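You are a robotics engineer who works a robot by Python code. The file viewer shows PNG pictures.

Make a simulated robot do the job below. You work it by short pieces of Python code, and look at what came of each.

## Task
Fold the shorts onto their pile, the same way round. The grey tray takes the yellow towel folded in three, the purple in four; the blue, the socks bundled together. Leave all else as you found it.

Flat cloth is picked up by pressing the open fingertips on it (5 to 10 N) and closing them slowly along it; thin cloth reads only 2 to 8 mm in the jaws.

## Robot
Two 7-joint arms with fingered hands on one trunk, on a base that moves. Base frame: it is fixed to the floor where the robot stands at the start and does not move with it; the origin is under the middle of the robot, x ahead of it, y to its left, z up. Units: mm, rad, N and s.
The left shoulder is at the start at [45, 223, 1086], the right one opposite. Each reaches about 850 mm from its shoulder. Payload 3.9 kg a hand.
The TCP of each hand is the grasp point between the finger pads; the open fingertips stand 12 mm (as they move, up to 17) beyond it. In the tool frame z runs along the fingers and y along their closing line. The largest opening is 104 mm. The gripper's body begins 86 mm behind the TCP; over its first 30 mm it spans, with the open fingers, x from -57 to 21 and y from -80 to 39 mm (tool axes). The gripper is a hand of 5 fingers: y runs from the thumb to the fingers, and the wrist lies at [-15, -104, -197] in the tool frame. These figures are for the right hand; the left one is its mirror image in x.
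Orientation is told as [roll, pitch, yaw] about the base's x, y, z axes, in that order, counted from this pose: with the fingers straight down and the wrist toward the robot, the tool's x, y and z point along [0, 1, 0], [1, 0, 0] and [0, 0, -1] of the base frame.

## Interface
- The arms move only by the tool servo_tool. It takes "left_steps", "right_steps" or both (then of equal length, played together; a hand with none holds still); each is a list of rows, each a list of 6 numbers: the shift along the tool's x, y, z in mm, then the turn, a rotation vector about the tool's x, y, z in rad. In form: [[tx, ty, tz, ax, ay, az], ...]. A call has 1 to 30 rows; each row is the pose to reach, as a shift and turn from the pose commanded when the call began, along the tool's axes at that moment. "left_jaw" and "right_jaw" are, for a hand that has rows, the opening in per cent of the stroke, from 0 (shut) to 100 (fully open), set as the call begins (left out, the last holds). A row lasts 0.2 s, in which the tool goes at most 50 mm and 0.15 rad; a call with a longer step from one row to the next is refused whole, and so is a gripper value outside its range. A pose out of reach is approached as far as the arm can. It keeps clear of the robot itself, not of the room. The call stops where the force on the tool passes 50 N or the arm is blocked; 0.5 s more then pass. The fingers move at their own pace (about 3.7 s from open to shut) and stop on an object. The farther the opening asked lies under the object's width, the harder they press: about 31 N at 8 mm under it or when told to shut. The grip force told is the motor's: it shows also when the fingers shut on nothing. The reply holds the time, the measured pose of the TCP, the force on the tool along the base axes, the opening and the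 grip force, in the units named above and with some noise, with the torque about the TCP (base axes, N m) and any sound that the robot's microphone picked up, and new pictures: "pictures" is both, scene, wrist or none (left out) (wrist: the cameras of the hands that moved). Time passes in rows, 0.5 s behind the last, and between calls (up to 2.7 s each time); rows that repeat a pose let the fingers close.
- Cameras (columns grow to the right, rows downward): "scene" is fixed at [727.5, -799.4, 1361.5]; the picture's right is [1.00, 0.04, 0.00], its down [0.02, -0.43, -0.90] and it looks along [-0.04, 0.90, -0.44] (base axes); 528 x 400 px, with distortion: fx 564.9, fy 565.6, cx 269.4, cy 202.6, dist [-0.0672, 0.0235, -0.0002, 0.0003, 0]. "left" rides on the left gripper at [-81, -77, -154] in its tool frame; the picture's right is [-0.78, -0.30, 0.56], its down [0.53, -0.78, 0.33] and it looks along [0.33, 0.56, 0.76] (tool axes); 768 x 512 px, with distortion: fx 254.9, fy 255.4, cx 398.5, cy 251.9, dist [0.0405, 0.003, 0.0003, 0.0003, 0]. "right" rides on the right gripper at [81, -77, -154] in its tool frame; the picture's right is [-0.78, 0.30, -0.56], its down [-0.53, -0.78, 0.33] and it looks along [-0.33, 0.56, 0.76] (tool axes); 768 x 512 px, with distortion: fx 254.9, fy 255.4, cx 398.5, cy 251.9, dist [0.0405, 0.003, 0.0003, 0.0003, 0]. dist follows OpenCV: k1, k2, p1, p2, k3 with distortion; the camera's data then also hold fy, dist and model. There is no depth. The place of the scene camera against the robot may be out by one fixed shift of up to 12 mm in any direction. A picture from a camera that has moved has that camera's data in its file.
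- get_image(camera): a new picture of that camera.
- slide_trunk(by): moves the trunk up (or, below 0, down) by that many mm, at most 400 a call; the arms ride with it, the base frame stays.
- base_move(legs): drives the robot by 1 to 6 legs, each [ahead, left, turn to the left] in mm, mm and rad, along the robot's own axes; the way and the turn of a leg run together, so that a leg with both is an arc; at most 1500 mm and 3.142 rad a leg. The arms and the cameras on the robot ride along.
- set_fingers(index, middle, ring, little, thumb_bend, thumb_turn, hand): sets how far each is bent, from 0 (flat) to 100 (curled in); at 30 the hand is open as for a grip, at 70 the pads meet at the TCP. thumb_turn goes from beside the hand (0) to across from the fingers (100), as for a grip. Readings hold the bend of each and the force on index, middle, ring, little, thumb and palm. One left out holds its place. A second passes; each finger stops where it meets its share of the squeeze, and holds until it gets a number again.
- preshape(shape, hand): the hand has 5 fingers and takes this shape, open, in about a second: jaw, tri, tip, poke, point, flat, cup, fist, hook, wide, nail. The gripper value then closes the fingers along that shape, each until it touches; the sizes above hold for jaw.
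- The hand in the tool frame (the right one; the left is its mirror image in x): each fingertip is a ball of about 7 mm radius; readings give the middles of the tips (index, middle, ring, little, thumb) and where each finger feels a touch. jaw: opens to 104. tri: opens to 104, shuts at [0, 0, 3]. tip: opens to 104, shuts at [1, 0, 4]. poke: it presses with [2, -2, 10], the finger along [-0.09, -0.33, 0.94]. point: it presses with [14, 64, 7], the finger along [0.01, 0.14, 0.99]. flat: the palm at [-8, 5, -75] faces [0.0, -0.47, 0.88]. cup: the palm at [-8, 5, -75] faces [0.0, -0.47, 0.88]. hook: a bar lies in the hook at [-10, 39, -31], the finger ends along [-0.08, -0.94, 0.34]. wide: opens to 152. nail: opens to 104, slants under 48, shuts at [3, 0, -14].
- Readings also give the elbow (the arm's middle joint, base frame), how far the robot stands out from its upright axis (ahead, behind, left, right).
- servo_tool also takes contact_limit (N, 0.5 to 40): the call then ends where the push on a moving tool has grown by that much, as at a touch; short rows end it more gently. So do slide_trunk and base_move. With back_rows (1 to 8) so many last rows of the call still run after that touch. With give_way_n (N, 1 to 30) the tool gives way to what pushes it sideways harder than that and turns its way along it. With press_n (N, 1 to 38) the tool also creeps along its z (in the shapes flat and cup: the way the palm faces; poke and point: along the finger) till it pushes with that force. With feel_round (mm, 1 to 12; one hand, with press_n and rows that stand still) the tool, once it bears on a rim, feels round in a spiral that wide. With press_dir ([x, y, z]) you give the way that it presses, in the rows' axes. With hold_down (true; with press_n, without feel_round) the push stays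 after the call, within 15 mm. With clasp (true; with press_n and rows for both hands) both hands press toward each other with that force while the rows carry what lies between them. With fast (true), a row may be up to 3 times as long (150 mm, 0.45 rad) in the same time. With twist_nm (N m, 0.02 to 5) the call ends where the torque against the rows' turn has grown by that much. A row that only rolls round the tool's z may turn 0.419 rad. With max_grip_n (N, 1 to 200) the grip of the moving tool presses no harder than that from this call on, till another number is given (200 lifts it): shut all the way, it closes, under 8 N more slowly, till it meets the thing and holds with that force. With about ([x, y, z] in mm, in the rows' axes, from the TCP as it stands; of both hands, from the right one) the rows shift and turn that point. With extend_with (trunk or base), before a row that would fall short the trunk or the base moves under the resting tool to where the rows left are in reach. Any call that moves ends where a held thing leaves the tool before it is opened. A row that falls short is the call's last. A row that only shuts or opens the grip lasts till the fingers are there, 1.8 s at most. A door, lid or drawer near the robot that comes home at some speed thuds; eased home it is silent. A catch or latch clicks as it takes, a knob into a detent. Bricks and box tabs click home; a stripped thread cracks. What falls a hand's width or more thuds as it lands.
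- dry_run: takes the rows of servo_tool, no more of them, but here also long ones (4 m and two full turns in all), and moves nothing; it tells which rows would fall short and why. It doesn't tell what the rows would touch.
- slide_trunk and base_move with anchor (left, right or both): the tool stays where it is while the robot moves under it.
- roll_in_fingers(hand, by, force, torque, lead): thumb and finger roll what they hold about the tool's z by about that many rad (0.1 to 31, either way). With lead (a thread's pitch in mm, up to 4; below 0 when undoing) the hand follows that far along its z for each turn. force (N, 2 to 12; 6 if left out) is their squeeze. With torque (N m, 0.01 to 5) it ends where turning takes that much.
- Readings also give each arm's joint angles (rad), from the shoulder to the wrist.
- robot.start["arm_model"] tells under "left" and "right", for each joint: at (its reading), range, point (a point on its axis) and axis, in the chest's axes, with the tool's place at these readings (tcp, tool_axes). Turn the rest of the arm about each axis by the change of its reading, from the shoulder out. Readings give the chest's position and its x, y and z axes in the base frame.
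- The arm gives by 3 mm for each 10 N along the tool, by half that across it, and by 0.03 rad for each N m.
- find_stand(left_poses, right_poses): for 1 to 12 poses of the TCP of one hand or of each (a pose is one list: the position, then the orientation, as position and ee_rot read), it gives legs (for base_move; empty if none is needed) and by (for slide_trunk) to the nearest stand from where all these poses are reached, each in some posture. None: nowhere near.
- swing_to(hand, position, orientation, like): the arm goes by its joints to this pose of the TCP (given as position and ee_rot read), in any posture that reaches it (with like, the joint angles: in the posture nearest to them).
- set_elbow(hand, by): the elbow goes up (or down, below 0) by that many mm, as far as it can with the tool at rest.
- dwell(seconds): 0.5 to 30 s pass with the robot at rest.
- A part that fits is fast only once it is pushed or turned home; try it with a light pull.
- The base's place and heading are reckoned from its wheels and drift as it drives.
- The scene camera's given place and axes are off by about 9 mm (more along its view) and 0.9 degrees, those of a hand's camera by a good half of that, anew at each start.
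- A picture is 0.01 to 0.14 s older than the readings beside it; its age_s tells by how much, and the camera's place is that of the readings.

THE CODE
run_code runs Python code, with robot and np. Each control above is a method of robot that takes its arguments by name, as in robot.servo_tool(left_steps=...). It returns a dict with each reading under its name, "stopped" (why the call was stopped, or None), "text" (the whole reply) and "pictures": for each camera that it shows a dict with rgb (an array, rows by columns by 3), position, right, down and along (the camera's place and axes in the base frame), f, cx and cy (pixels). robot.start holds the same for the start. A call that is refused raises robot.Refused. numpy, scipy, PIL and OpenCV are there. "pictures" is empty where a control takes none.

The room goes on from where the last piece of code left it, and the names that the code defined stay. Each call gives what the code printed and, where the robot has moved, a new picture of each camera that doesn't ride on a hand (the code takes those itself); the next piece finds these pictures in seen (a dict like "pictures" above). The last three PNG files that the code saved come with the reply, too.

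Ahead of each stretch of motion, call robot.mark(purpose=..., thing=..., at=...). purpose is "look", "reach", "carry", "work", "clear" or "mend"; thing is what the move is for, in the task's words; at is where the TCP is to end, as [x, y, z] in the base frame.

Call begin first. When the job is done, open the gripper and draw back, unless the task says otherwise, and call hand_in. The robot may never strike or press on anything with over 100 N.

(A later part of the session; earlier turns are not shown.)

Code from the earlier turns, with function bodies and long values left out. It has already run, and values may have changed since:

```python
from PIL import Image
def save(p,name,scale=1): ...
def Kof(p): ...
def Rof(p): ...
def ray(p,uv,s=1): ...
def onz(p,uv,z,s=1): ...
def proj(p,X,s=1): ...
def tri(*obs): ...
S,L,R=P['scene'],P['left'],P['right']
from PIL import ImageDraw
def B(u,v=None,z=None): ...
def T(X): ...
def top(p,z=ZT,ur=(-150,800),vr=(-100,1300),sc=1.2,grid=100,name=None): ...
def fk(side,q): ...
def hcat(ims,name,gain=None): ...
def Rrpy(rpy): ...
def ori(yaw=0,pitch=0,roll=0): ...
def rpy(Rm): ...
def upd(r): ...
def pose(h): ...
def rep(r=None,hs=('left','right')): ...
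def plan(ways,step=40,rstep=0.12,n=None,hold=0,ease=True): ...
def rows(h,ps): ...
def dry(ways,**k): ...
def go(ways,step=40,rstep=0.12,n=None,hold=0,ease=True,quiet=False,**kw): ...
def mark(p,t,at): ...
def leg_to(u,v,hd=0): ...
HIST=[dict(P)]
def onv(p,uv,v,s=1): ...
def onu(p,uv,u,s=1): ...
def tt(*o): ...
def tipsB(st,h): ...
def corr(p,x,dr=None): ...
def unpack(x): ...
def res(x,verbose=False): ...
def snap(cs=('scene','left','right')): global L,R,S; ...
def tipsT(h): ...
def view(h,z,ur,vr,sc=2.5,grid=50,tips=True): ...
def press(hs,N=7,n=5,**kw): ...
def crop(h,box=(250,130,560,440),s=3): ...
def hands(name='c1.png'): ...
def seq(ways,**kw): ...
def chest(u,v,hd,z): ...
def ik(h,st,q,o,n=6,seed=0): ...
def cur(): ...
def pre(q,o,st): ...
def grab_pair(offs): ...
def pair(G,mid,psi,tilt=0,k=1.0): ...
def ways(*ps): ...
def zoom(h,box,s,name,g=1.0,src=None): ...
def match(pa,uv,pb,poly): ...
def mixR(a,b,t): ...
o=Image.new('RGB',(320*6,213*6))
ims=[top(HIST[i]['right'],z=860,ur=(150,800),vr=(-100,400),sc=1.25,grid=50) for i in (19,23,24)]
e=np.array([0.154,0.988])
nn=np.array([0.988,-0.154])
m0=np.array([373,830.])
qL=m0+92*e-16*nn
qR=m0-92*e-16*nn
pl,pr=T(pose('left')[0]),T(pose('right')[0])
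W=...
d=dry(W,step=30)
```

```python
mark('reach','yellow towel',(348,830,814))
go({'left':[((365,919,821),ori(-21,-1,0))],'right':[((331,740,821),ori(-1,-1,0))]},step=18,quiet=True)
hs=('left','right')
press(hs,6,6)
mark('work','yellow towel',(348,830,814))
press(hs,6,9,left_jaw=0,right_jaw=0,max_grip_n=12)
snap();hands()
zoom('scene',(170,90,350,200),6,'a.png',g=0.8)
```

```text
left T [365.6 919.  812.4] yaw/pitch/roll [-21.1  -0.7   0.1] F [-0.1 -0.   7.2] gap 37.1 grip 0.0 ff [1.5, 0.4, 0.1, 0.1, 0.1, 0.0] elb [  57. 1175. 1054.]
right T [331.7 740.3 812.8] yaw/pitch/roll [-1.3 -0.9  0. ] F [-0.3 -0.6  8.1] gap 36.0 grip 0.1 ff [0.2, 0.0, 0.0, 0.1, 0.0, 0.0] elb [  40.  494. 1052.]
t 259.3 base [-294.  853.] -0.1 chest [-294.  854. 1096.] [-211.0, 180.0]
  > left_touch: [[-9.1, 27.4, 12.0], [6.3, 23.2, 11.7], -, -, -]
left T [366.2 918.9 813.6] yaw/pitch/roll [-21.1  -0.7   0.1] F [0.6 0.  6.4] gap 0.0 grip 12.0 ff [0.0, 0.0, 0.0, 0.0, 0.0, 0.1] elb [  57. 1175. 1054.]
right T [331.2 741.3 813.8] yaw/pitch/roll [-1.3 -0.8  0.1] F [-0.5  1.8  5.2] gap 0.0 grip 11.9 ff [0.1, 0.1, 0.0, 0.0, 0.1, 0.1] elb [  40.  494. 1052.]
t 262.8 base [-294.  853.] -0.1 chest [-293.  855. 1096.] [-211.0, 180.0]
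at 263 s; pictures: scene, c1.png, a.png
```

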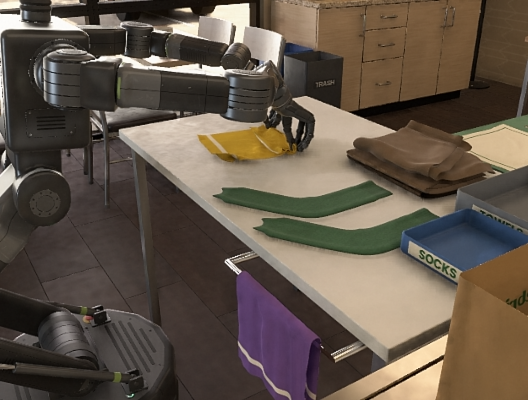

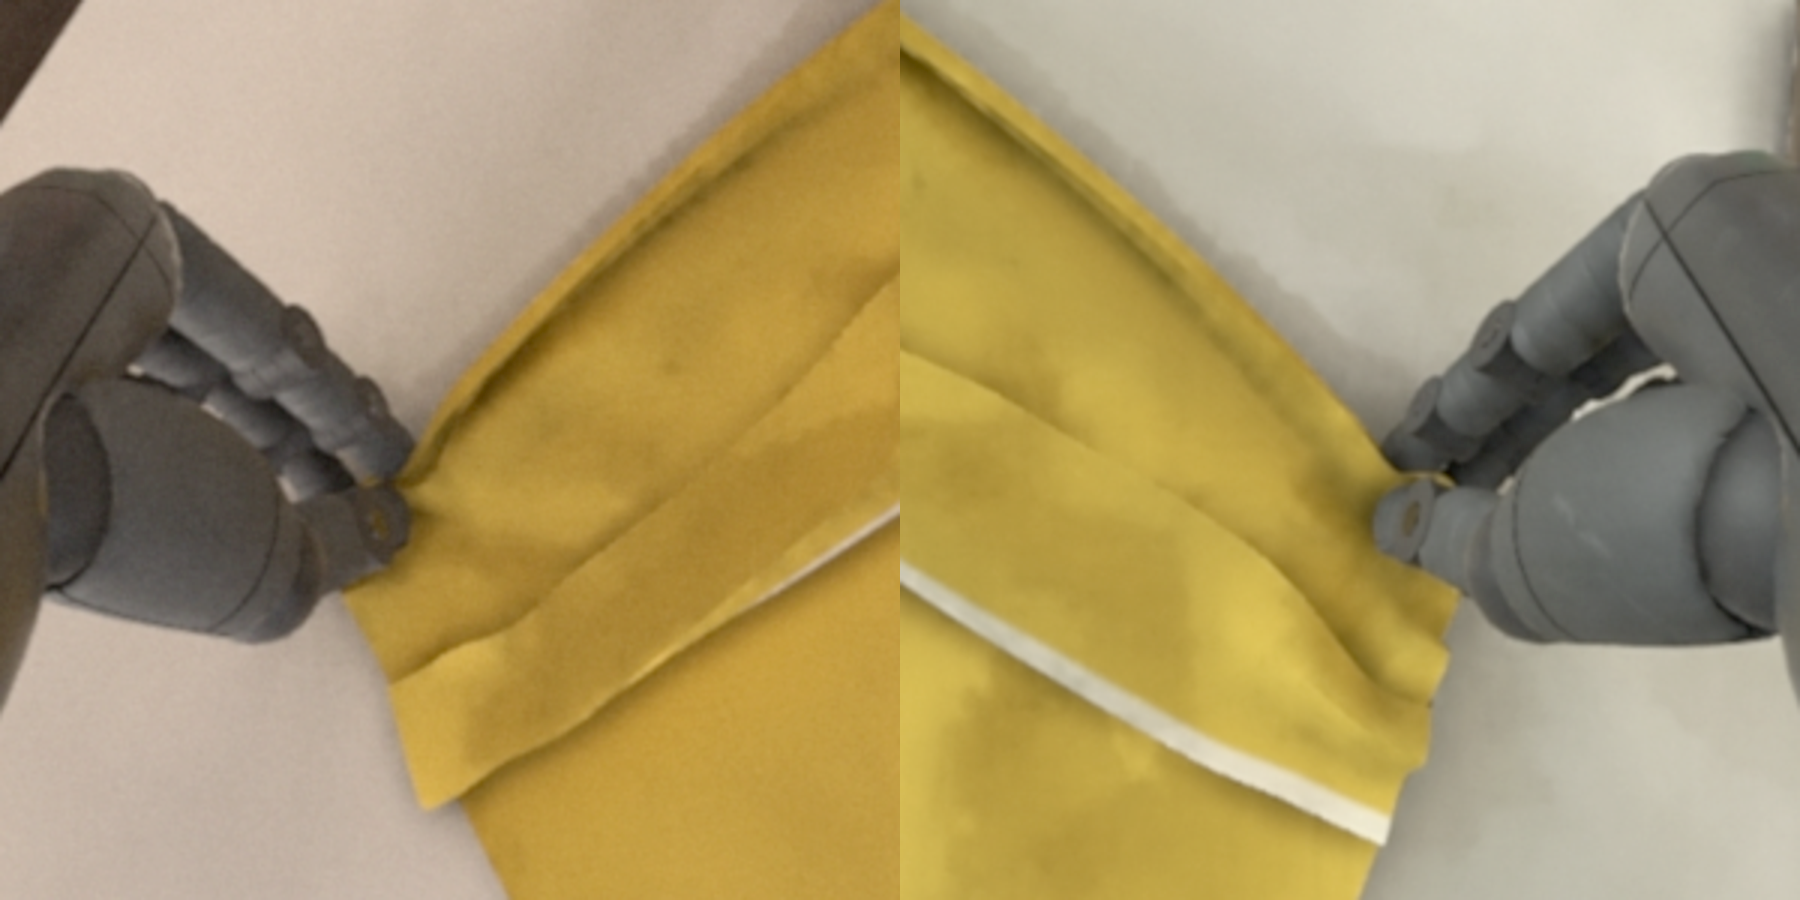

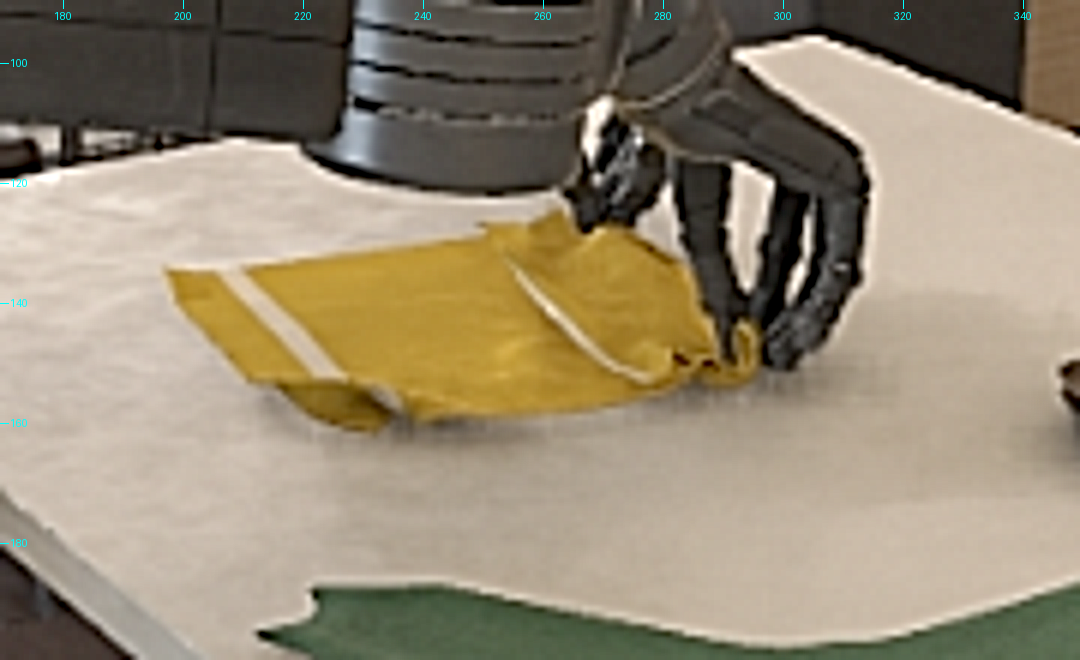

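```python
G=grab_pair({'left':(0,0,0),'right':(0,0,0)})
mark('work','yellow towel',(325,835,1080))
W=ways(pair(G,(342,831,850),0),pair(G,(310,835,960),6),pair(G,(325,835,1080),11))
d=dry(W,step=30)
if 'every row' in d['text']:
    go(W,step=26,hold=2)
    snap();hands()
    zoom('scene',(170,0,350,200),5,'a.png',g=0.8)
    hcat([Image.fromarray(L['rgb']),Image.fromarray(R['rgb'])],'b.png')
```

```text
pinches {'left': array([366.216, 918.877, 813.6  ]), 'right': array([331.236, 741.344, 813.8  ])} mid [348.726 830.111 813.7  ]
12 rows: every row is in reach
left T [ 325.8  925.4 1075.9] yaw/pitch/roll [-10.3  -1.2   0.1] F [0.1 0.  0.2] gap 0.0 grip 12.2 ff [0.0, 0.1, 0.0, 0.0, 0.0, 0.0] elb [  41. 1181. 1188.]
right T [ 325.5  744.  1076.1] yaw/pitch/roll [ 9.5 -1.  -0.4] F [-0.2  0.4 -0.3] gap 0.0 grip 11.8 ff [0.0, 0.0, 0.0, 0.0, 0.1, 0.0] elb [  35.  502. 1173.]
t 265.9 base [-294.  853.] -0.1 chest [-291.  855. 1094.] [-211.0, 180.0]
at 267 s; pictures: scene, c1.png, a.png, b.png
```

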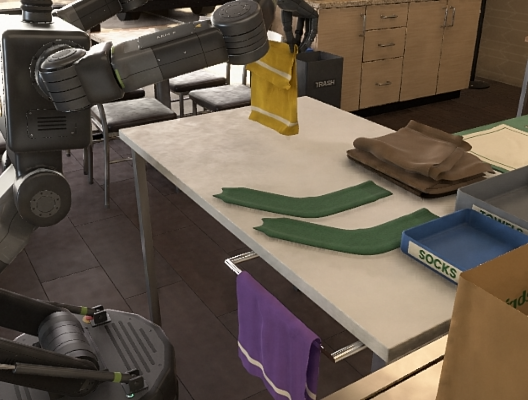

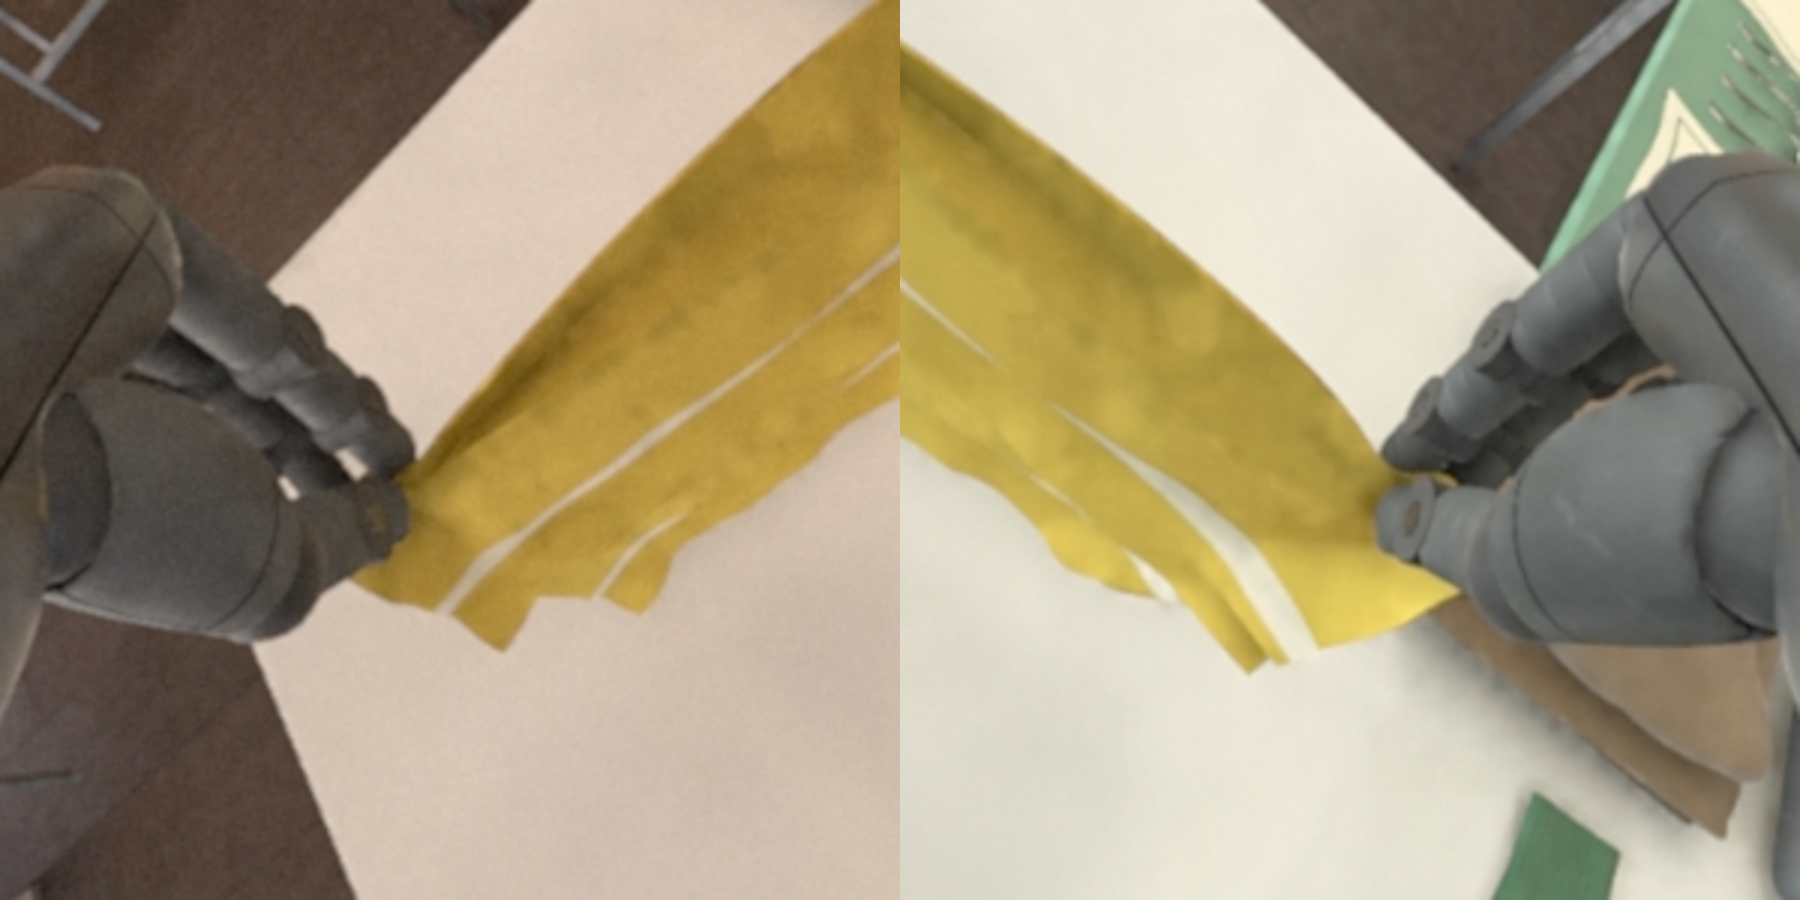

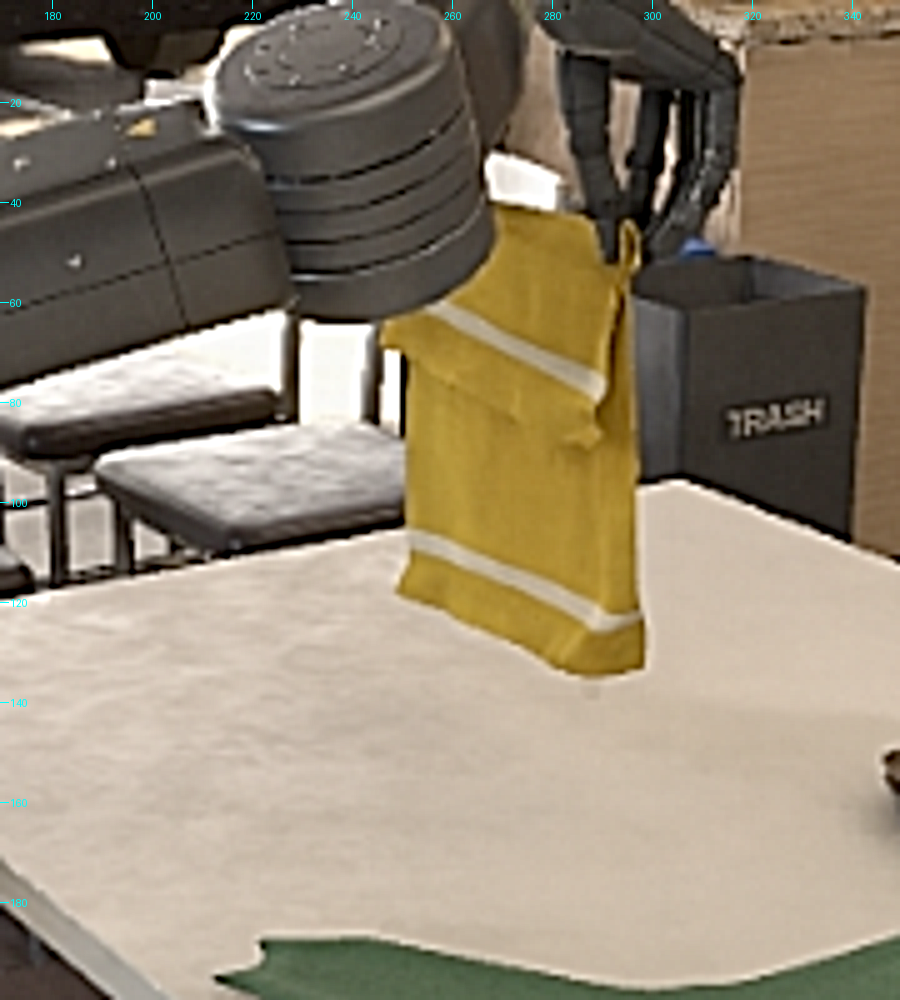

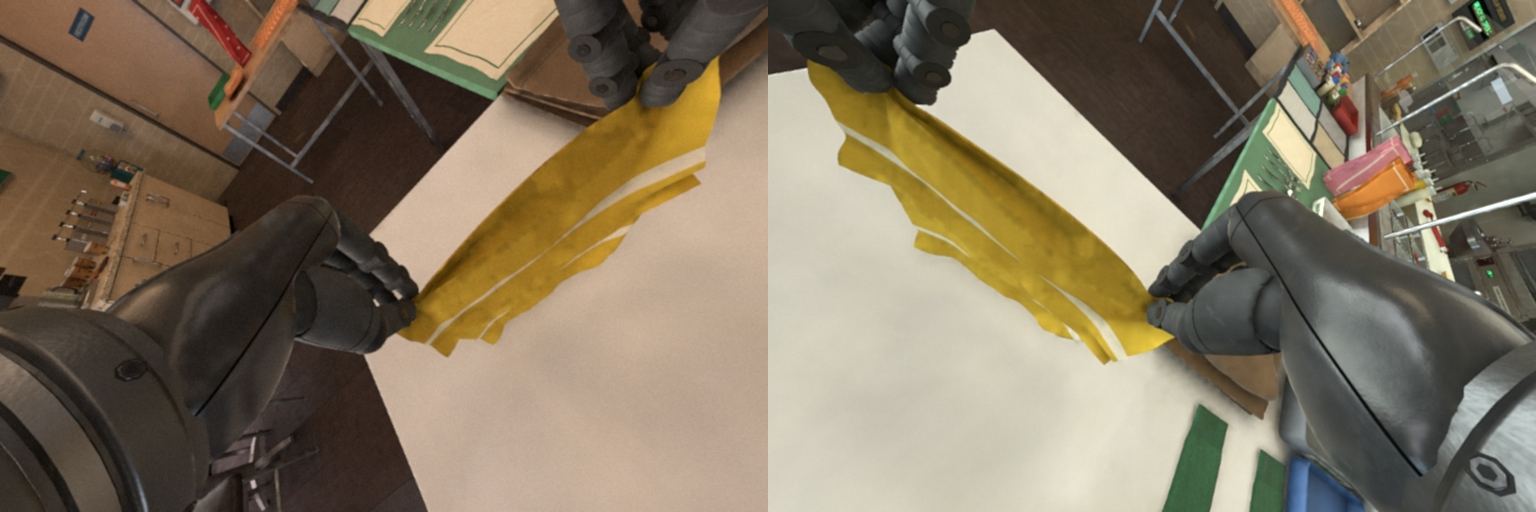

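```python
print('flap L',tt((L,(448,356),1),(R,(71,164),1)),tt((L,(448,356),1),(R,(71,164),1),(S,(245.5,68),1)))
print('flap R',tt((L,(700,181),1),(R,(337,364),1)))
print('bot L',tt((L,(493,344),1),(R,(147,246),1)),tt((L,(493,344),1),(R,(147,246),1),(S,(249,118),1)))
for nm,uv,v in (('botR',(298,133),716),('botmid',(285,134),760),('topR',(295.5,43.5),716),('flapR',(286,88),722)):
    print(nm,T(onv(S,uv,v)).round(1))
print(T(onv(S,(249,118),950)),T(onv(S,(245.5,68),950)))
```

```text
flap L (array([296.9, 953.4, 984. ]), [0.4, 0.4]) (array([299.9, 950.3, 986. ]), [3.9, 4.2, 8.0])
flap R (array([291.6, 721.4, 974.9]), [0.6, 0.6])
bot L (array([305.1, 938.5, 844.8]), [3.1, 3.1]) (array([308. , 939.1, 838.4]), [1.9, 5.1, 4.3])
botR [  41.7 1010.2  854.2]
botmid [  56.9 1053.3  840.2]
topR [  28.5 1019.4 1091.2]
flapR [  14.2 1036.7  980.1]
[ 163.204 1210.749  833.491] [ 154.665 1216.692  984.633]
at 267 s; pictures: none, as the robot has not moved
```

```python
mark('work','yellow towel',(183,835,922))
W=ways(pair(G,(300,835,1042),11),pair(G,(238,835,984),11),pair(G,(180,835,924),11))
d=dry(W,step=30)
if 'every row' in d['text']:
    go(W,step=17)
    snap()
    zoom('scene',(170,60,350,200),6,'a.png',g=0.8)
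    hcat([Image.fromarray(L['rgb']),Image.fromarray(R['rgb'])],'b.png')
    hcat([view('left',802,(80,450),(680,1020),1.7),view('right',802,(80,450),(680,1020),1.7),view('scene',802,(80,450),(680,1020),1.7)],'c.png')
```

```text
10 rows: every row is in reach
left T [180.9 925.3 923.6] yaw/pitch/roll [-9.9 -0.6  0. ] F [ 0.2 -0.3  0.4] gap 0.0 grip 12.1 ff [0.1, 0.0, 0.1, 0.0, 0.0, 0.0] elb [  19. 1255. 1126.]
right T [179.2 745.1 924.7] yaw/pitch/roll [10.  -1.   0.3] F [-0.2  0.   0. ] gap 0.0 grip 12.0 ff [0.0, 0.0, 0.1, 0.0, 0.1, 0.0] elb [  -3.  421. 1105.]
t 270.5 base [-294.  853.] -0.1 chest [-292.  854. 1095.] [-211.0, 180.0]
at 271 s; pictures: scene, a.png, b.png, c.png
```

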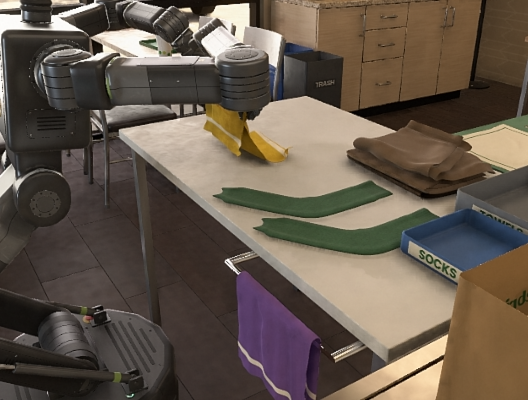

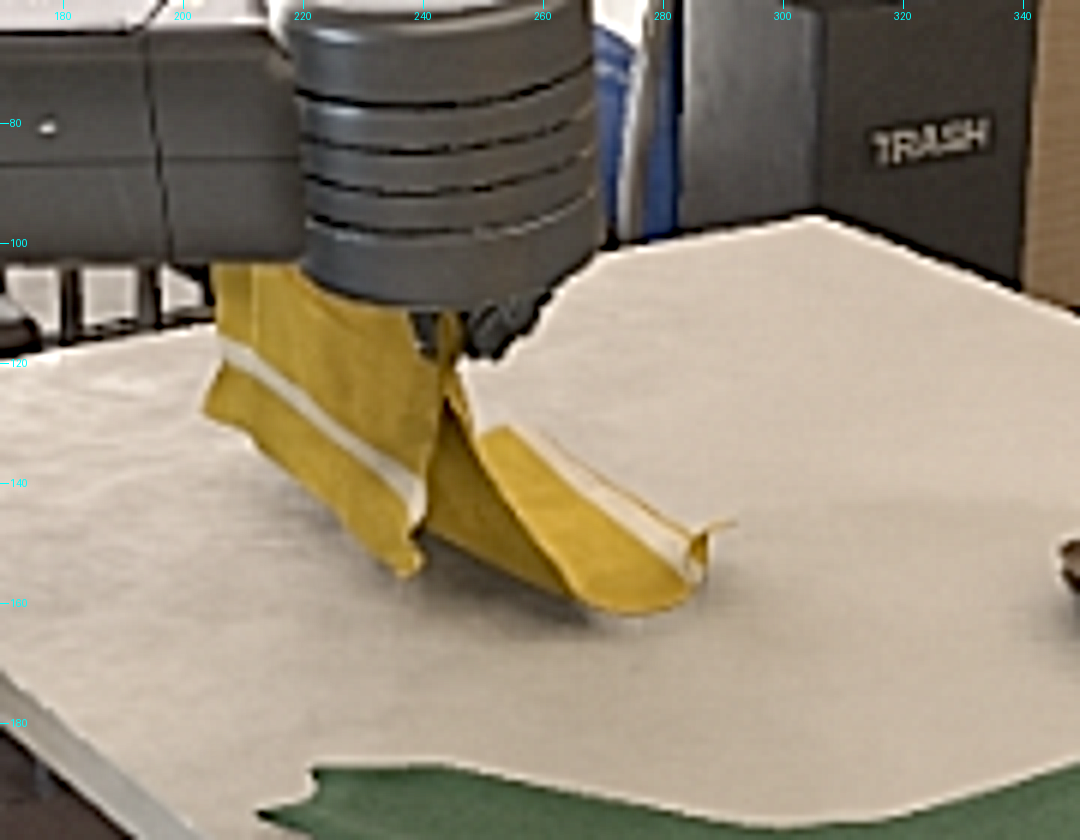

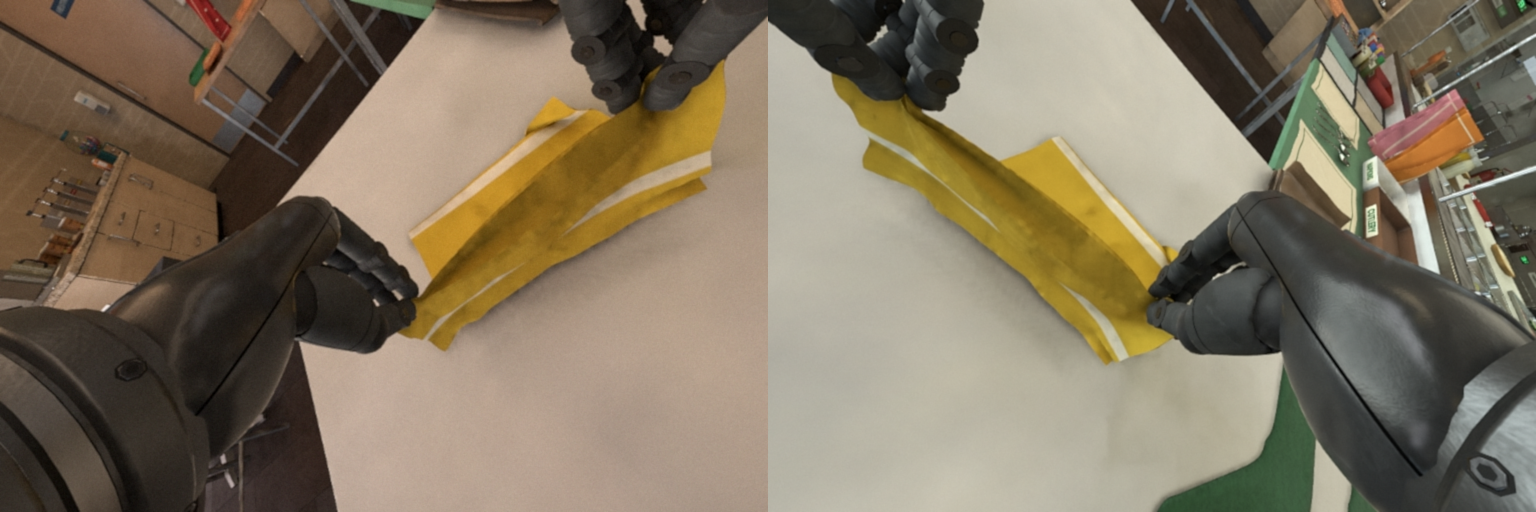

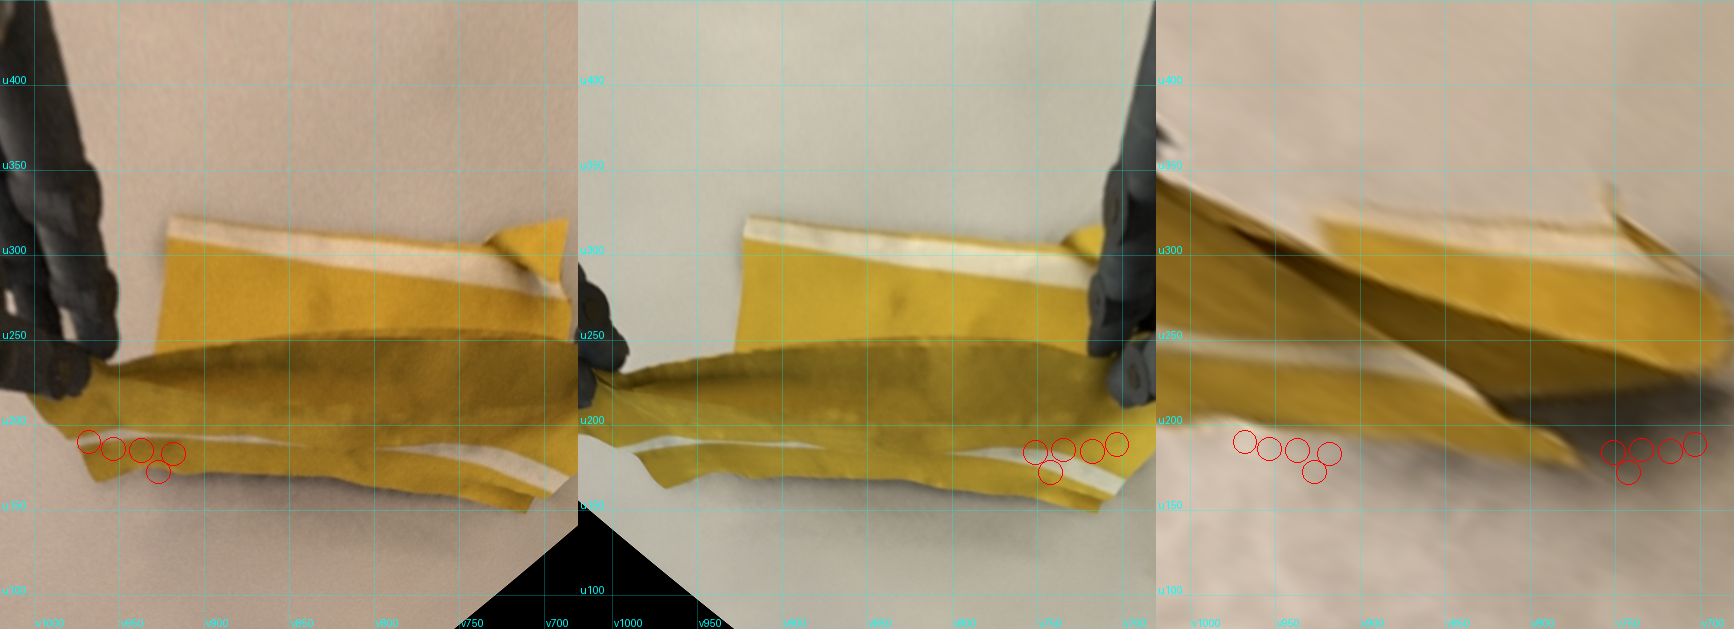

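```python
mark('mend','yellow towel',(-50,835,1060))
W=ways(pair(G,(170,835,990),11),pair(G,(130,835,1062),11))
d=dry(W,step=30)
if 'every row' in d['text']:
    go(W,step=26)
    r=upd(robot.base_move(legs=[leg_to(-474,853,0)]));rep(r,('left','right'))
    snap()
    zoom('scene',(60,0,300,220),5,'a.png',g=0.8)
    hcat([Image.fromarray(L['rgb']),Image.fromarray(R['rgb'])],'b.png')
    hcat([view('left',800,(-150,200),(680,1020),2),view('right',800,(-150,200),(680,1020),2)],'c.png')
```

```text
7 rows: every row is in reach
left T [ 130.3  925.1 1061.7] yaw/pitch/roll [-10.3  -0.5   0.4] F [ 0.2 -0.2  0.1] gap 0.0 grip 12.2 ff [0.0, 0.0, 0.1, 0.0, 0.0, 0.0] elb [  -0. 1253. 1203.]
right T [ 129.6  744.1 1061.5] yaw/pitch/roll [ 9.7 -0.8  0.3] F [-0.2  0.1 -0.2] gap 0.0 grip 12.0 ff [0.0, 0.0, 0.1, 0.0, 0.0, 0.1] elb [ -16.  423. 1178.]
t 273.2 base [-294.  853.] -0.1 chest [-293.  854. 1095.] [-211.0, 180.0]
left T [ -52.9  925.6 1062.7] yaw/pitch/roll [-10.3  -0.4   0.4] F [0.2 0.1 0.5] gap 0.0 grip 12.0 ff [0.1, 0.1, 0.1, 0.1, 0.1, 0.1] elb [-182. 1254. 1203.]
right T [ -53.3  744.7 1062.6] yaw/pitch/roll [ 9.9 -0.7  0.3] F [-0.1  0.2  0. ] gap 0.0 grip 12.0 ff [0.0, 0.1, 0.1, 0.1, 0.0, 0.0] elb [-197.  424. 1178.]
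t 275.3 base [-479.  849.] 0.2 chest [-475.  854. 1095.] [-211.0, 180.0]
at 276 s; pictures: scene, a.png, b.png, c.png
```

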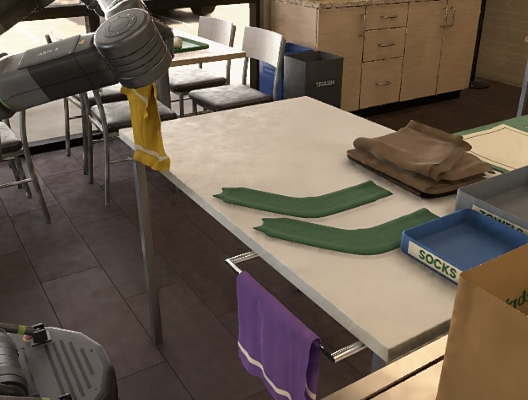

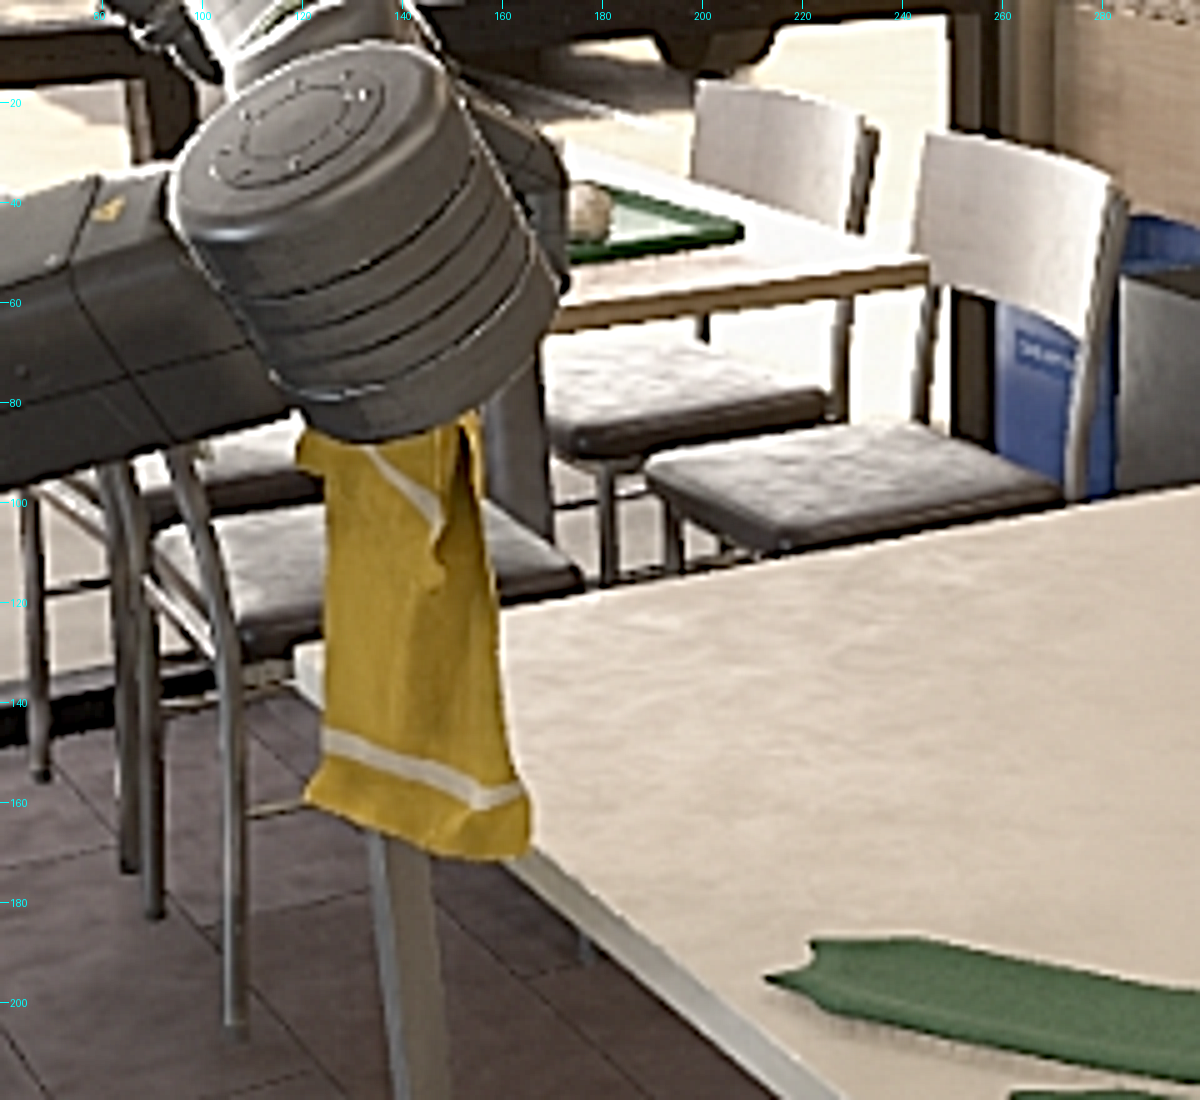

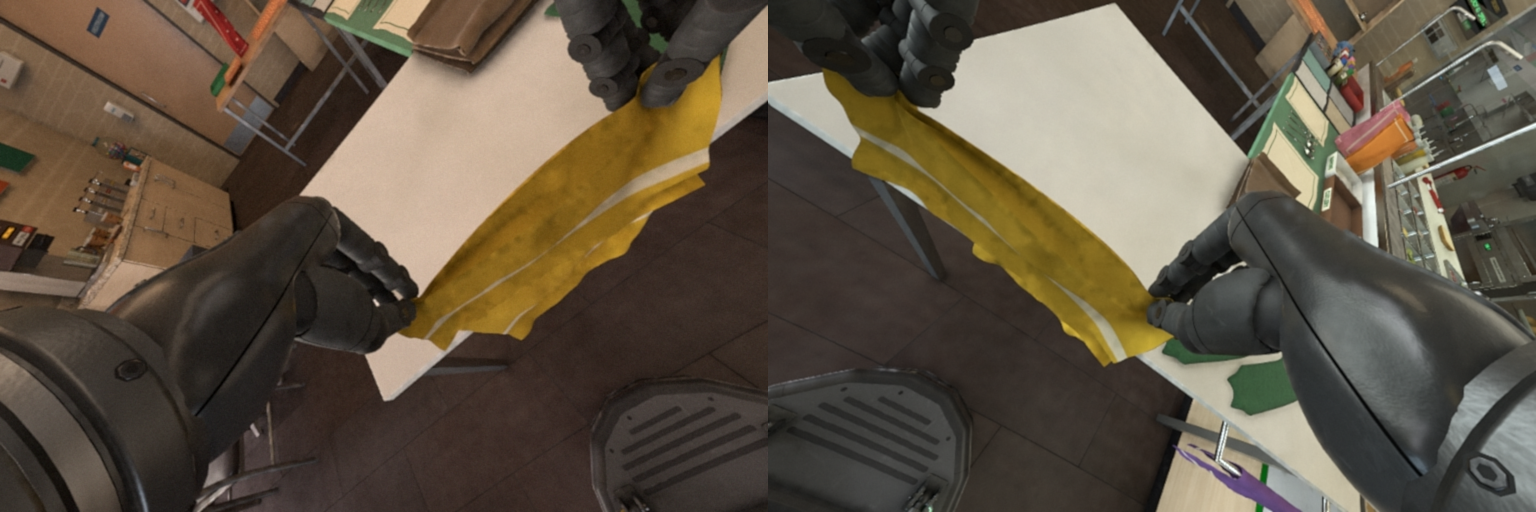

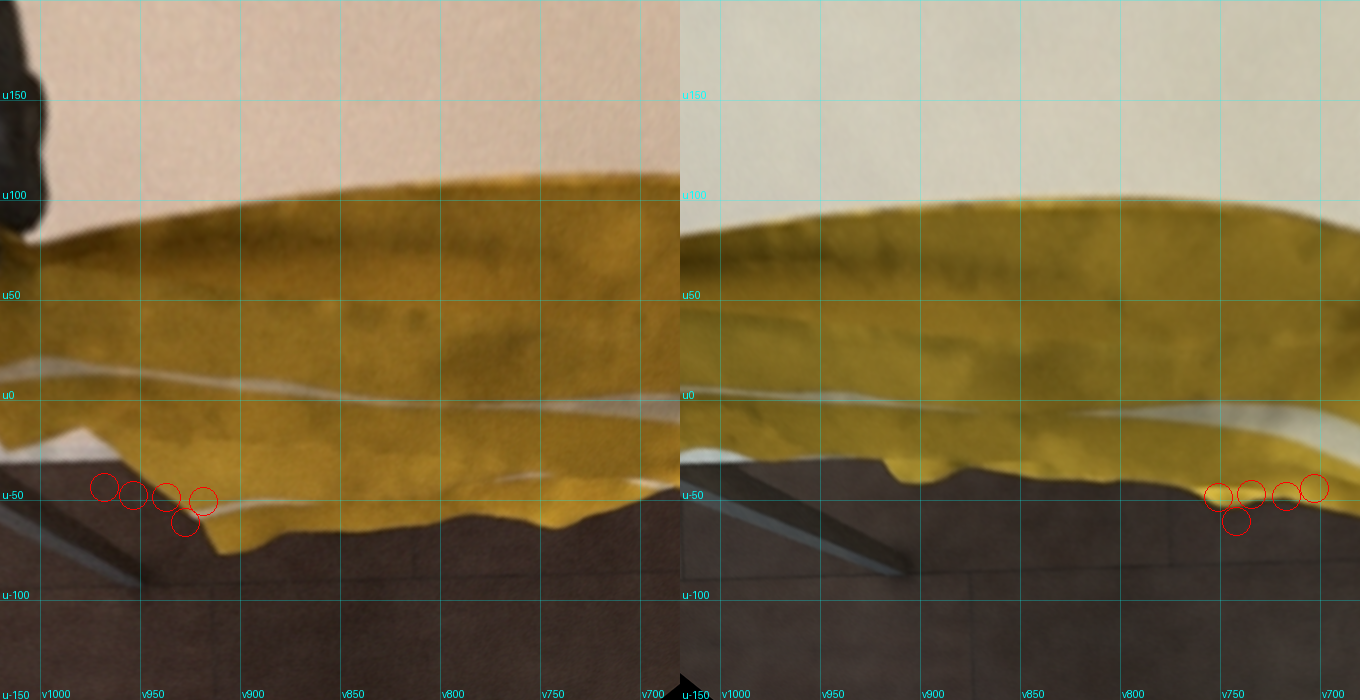

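```python
mark('work','yellow towel',(278,835,822))
W=ways(pair(G,(-72,835,1045),11),pair(G,(-68,835,975),11),pair(G,(10,835,905),11),pair(G,(110,835,850),11),pair(G,(200,835,830),11),pair(G,(278,835,823),11))
d=dry(W,step=30)
if 'every row' in d['text']:
    go(W,step=24)
    snap()
    zoom('scene',(130,70,330,220),5,'a.png',g=0.8)
    hands()
    hcat([view('left',802,(-50,350),(680,1020),1.7),view('right',802,(-50,350),(680,1020),1.7),view('scene',802,(-50,350),(680,1020),1.7)],'c.png')
```

```text
19 rows: every row is in reach
left T [280.8 925.  821.9] yaw/pitch/roll [-10.3  -0.6   0. ] F [ 0.1 -0.3  0.6] gap 0.0 grip 13.1 ff [0.1, 0.0, 0.0, 0.0, 0.0, 0.1] elb [-114. 1031. 1055.]
right T [278.9 744.2 822.9] yaw/pitch/roll [ 9.9 -0.8  0.3] F [-0.2  0.   0. ] gap 0.0 grip 12.3 ff [0.0, 0.1, 0.0, 0.0, 0.0, 0.0] elb [-110.  621. 1050.]
t 282.5 base [-479.  849.] 0.2 chest [-472.  854. 1095.] [-211.0, 180.0]
at 282 s; pictures: scene, a.png, c1.png, c.png
```

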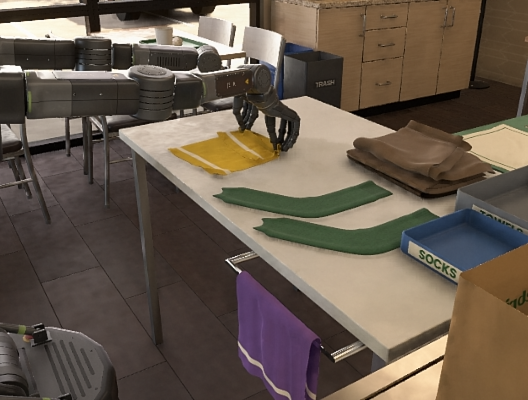

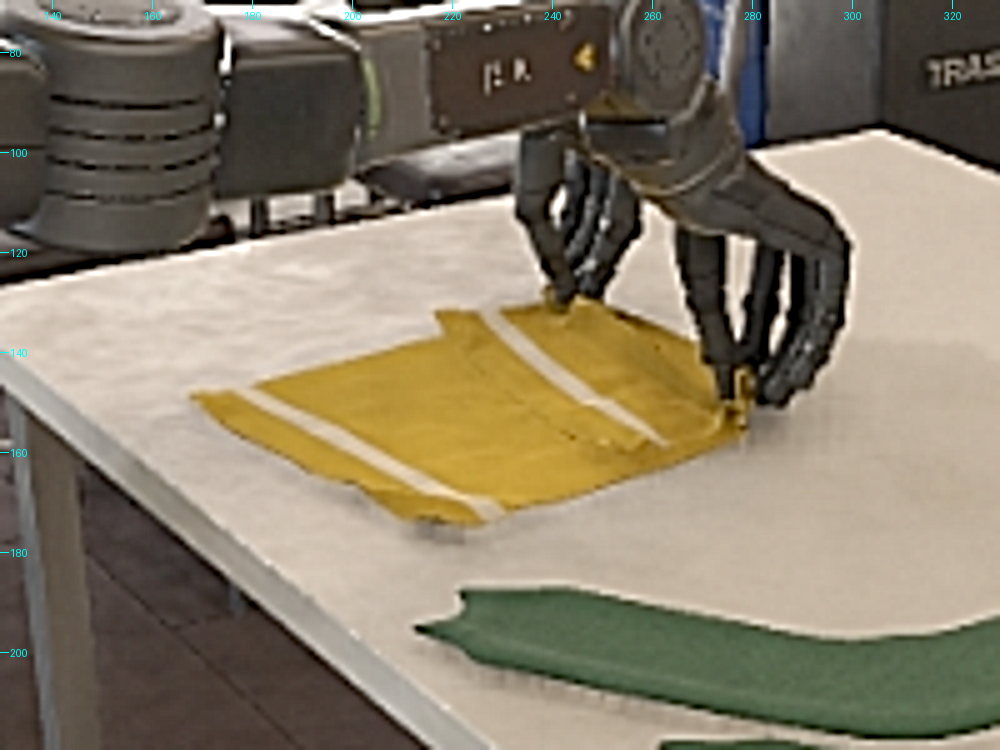

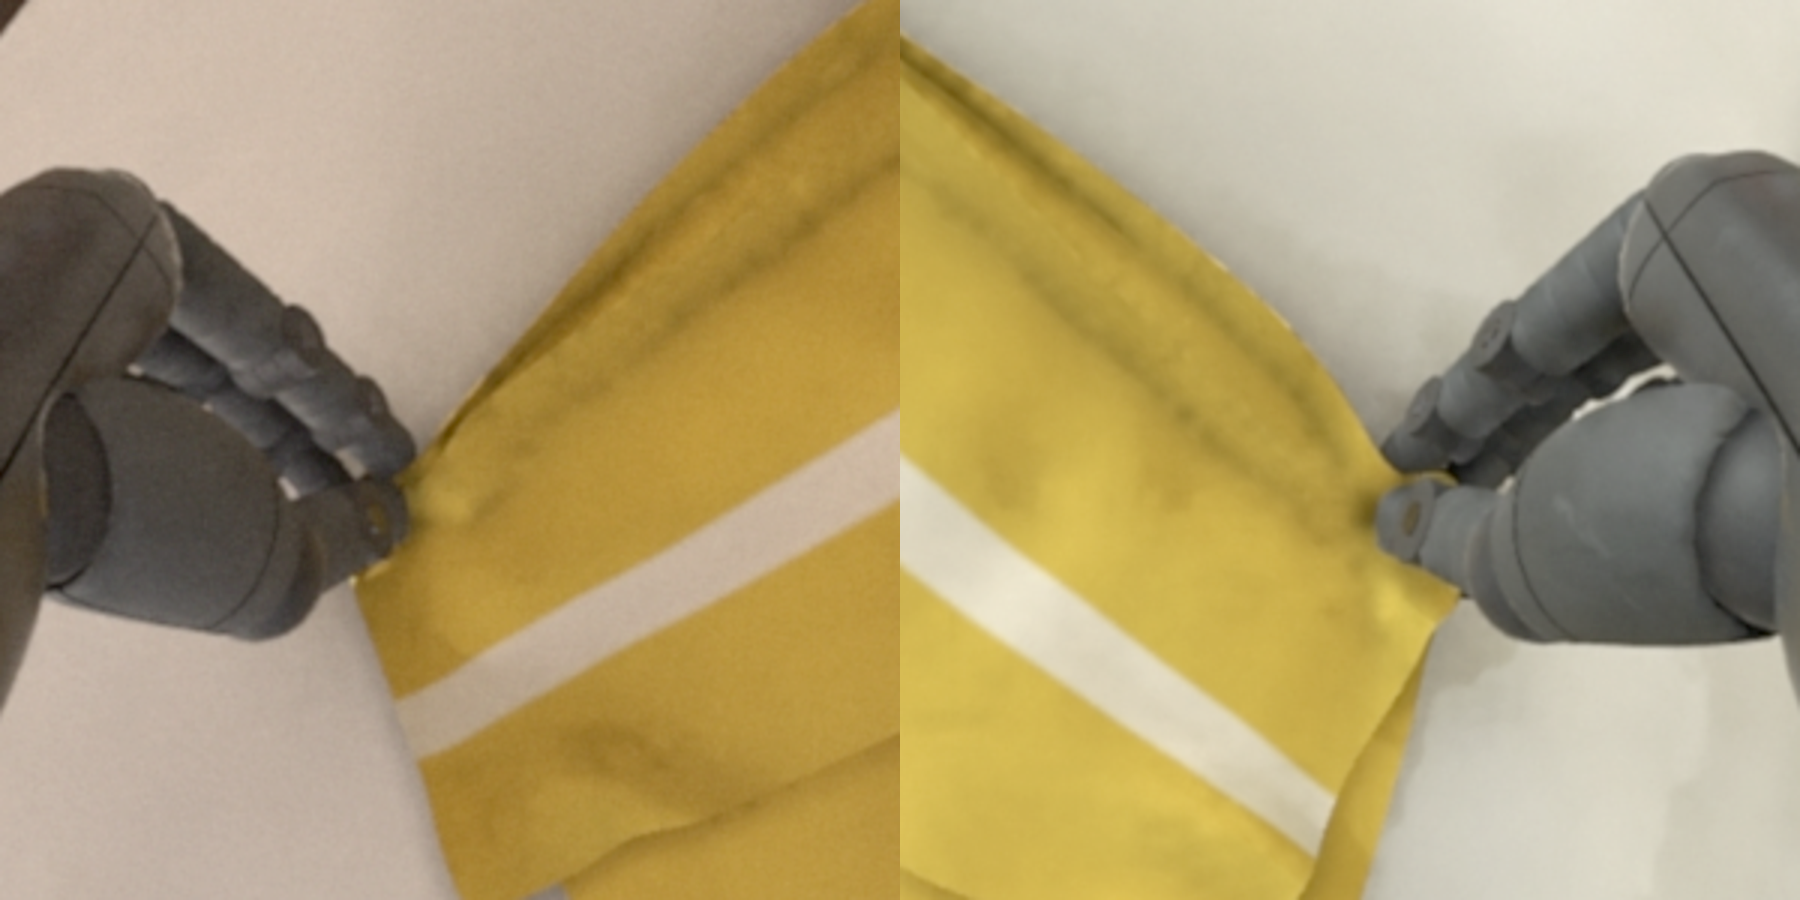

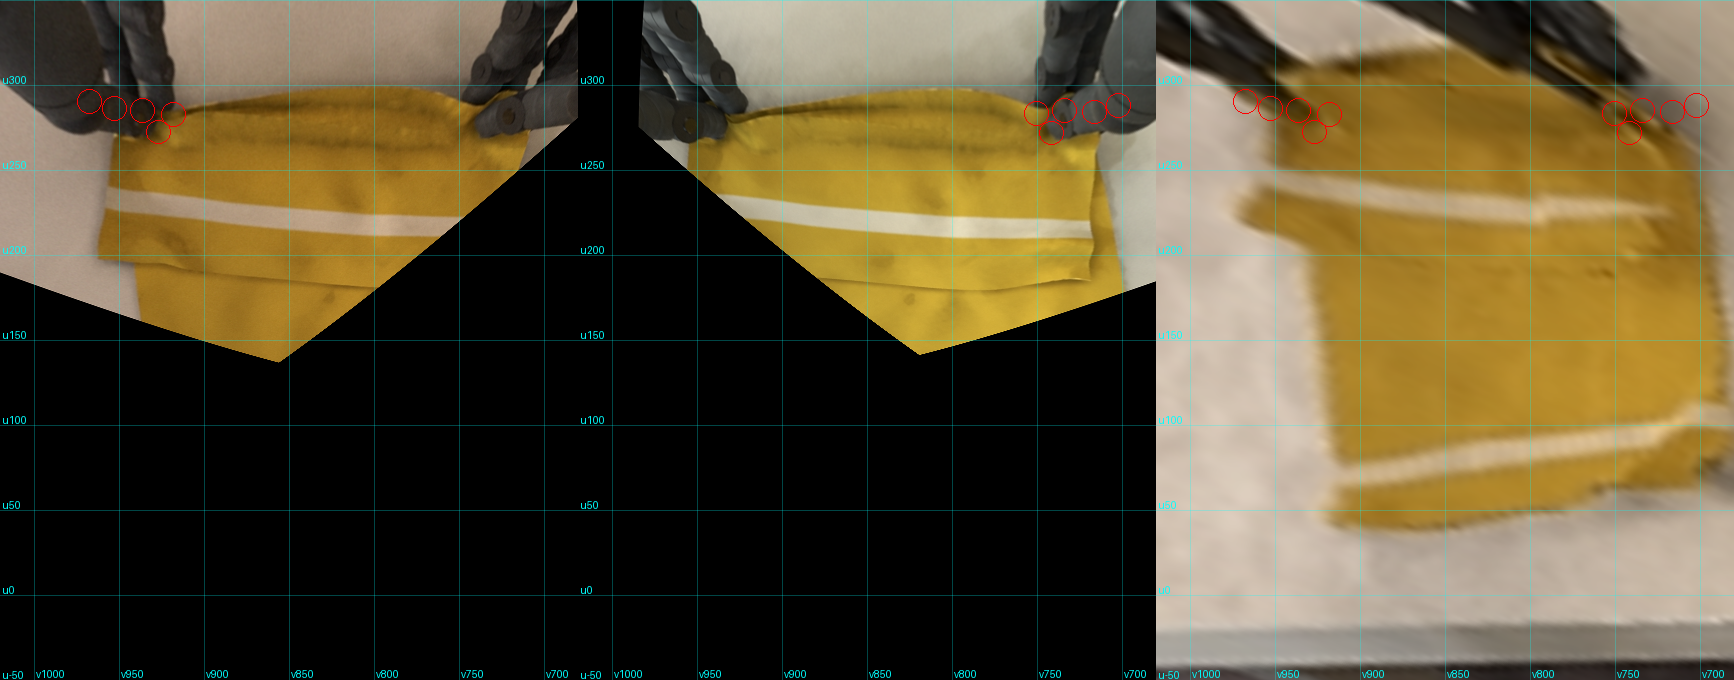

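```python
mark('clear','yellow towel',(279,835,860))
pl,pr=T(pose('left')[0]),T(pose('right')[0])
seq({'left':[((pl[0]+2,pl[1],820),None,2),((pl[0]+2,pl[1],821),None,5),((pl[0],pl[1],862),None,3)],'right':[((pr[0]+2,pr[1],820),None,2),((pr[0]+2,pr[1],821),None,5),((pr[0],pr[1],862),None,3)]},left_jaw=36,right_jaw=36)
mark('reach','yellow towel',(75,810,890))
W={'left':[((190,918,895),ori(-8,0,0)),((75,903,890),ori(-5,0,0))],'right':[((190,735,895),ori(12,0,0)),((90,720,890),ori(15,0,0))]}
go(W,step=35)
snap()
zoom('scene',(130,70,330,220),5,'a.png',g=0.8)
hcat([view('left',803,(-30,350),(650,1000),2.7),view('right',803,(-30,350),(650,1000),2.7)],'c.png')
hands()
```

```text
left T [280.5 925.3 820.4] yaw/pitch/roll [-10.3  -0.6   0. ] F [ 0.2 -0.2  0.3] gap 36.4 grip 0.1 ff [0.0, 0.1, 0.0, 0.0, 0.0, 0.0] elb [-119. 1002. 1056.]
right T [281.2 744.2 819.4] yaw/pitch/roll [ 9.9 -0.8  0.3] F [-0.2  0.   0. ] gap 37.4 grip 0.1 ff [0.0, 0.0, 0.0, 0.0, 0.0, 0.0] elb [-111.  630. 1049.]
t 283.7 base [-479.  849.] 0.2 chest [-472.  854. 1096.] [-211.0, 180.0]
  > left hand out of reach, approached as far as the arm can: row 2 (row 2: joint 4 at its end (1 is at the shoulder); short by 3.0 mm and 0.0 rad)
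left T [ 73.  903.3 890.3] yaw/pitch/roll [-4.9 -0.   0.2] F [ 0.1 -0.2  0.5] gap 36.4 grip 0.1 ff [0.0, 0.1, 0.0, 0.0, 0.0, 0.0] elb [-137. 1210. 1111.]
right T [ 90.1 721.5 890.4] yaw/pitch/roll [14.7 -0.1 -0.4] F [-0.2  0.  -0.2] gap 37.4 grip 0.1 ff [0.0, 0.0, 0.0, 0.1, 0.1, 0.0] elb [-177.  430. 1090.]
t 286.8 base [-479.  849.] 0.2 chest [-473.  854. 1096.] [-211.0, 180.0]
at 287 s; pictures: scene, a.png, c.png, c1.png
```

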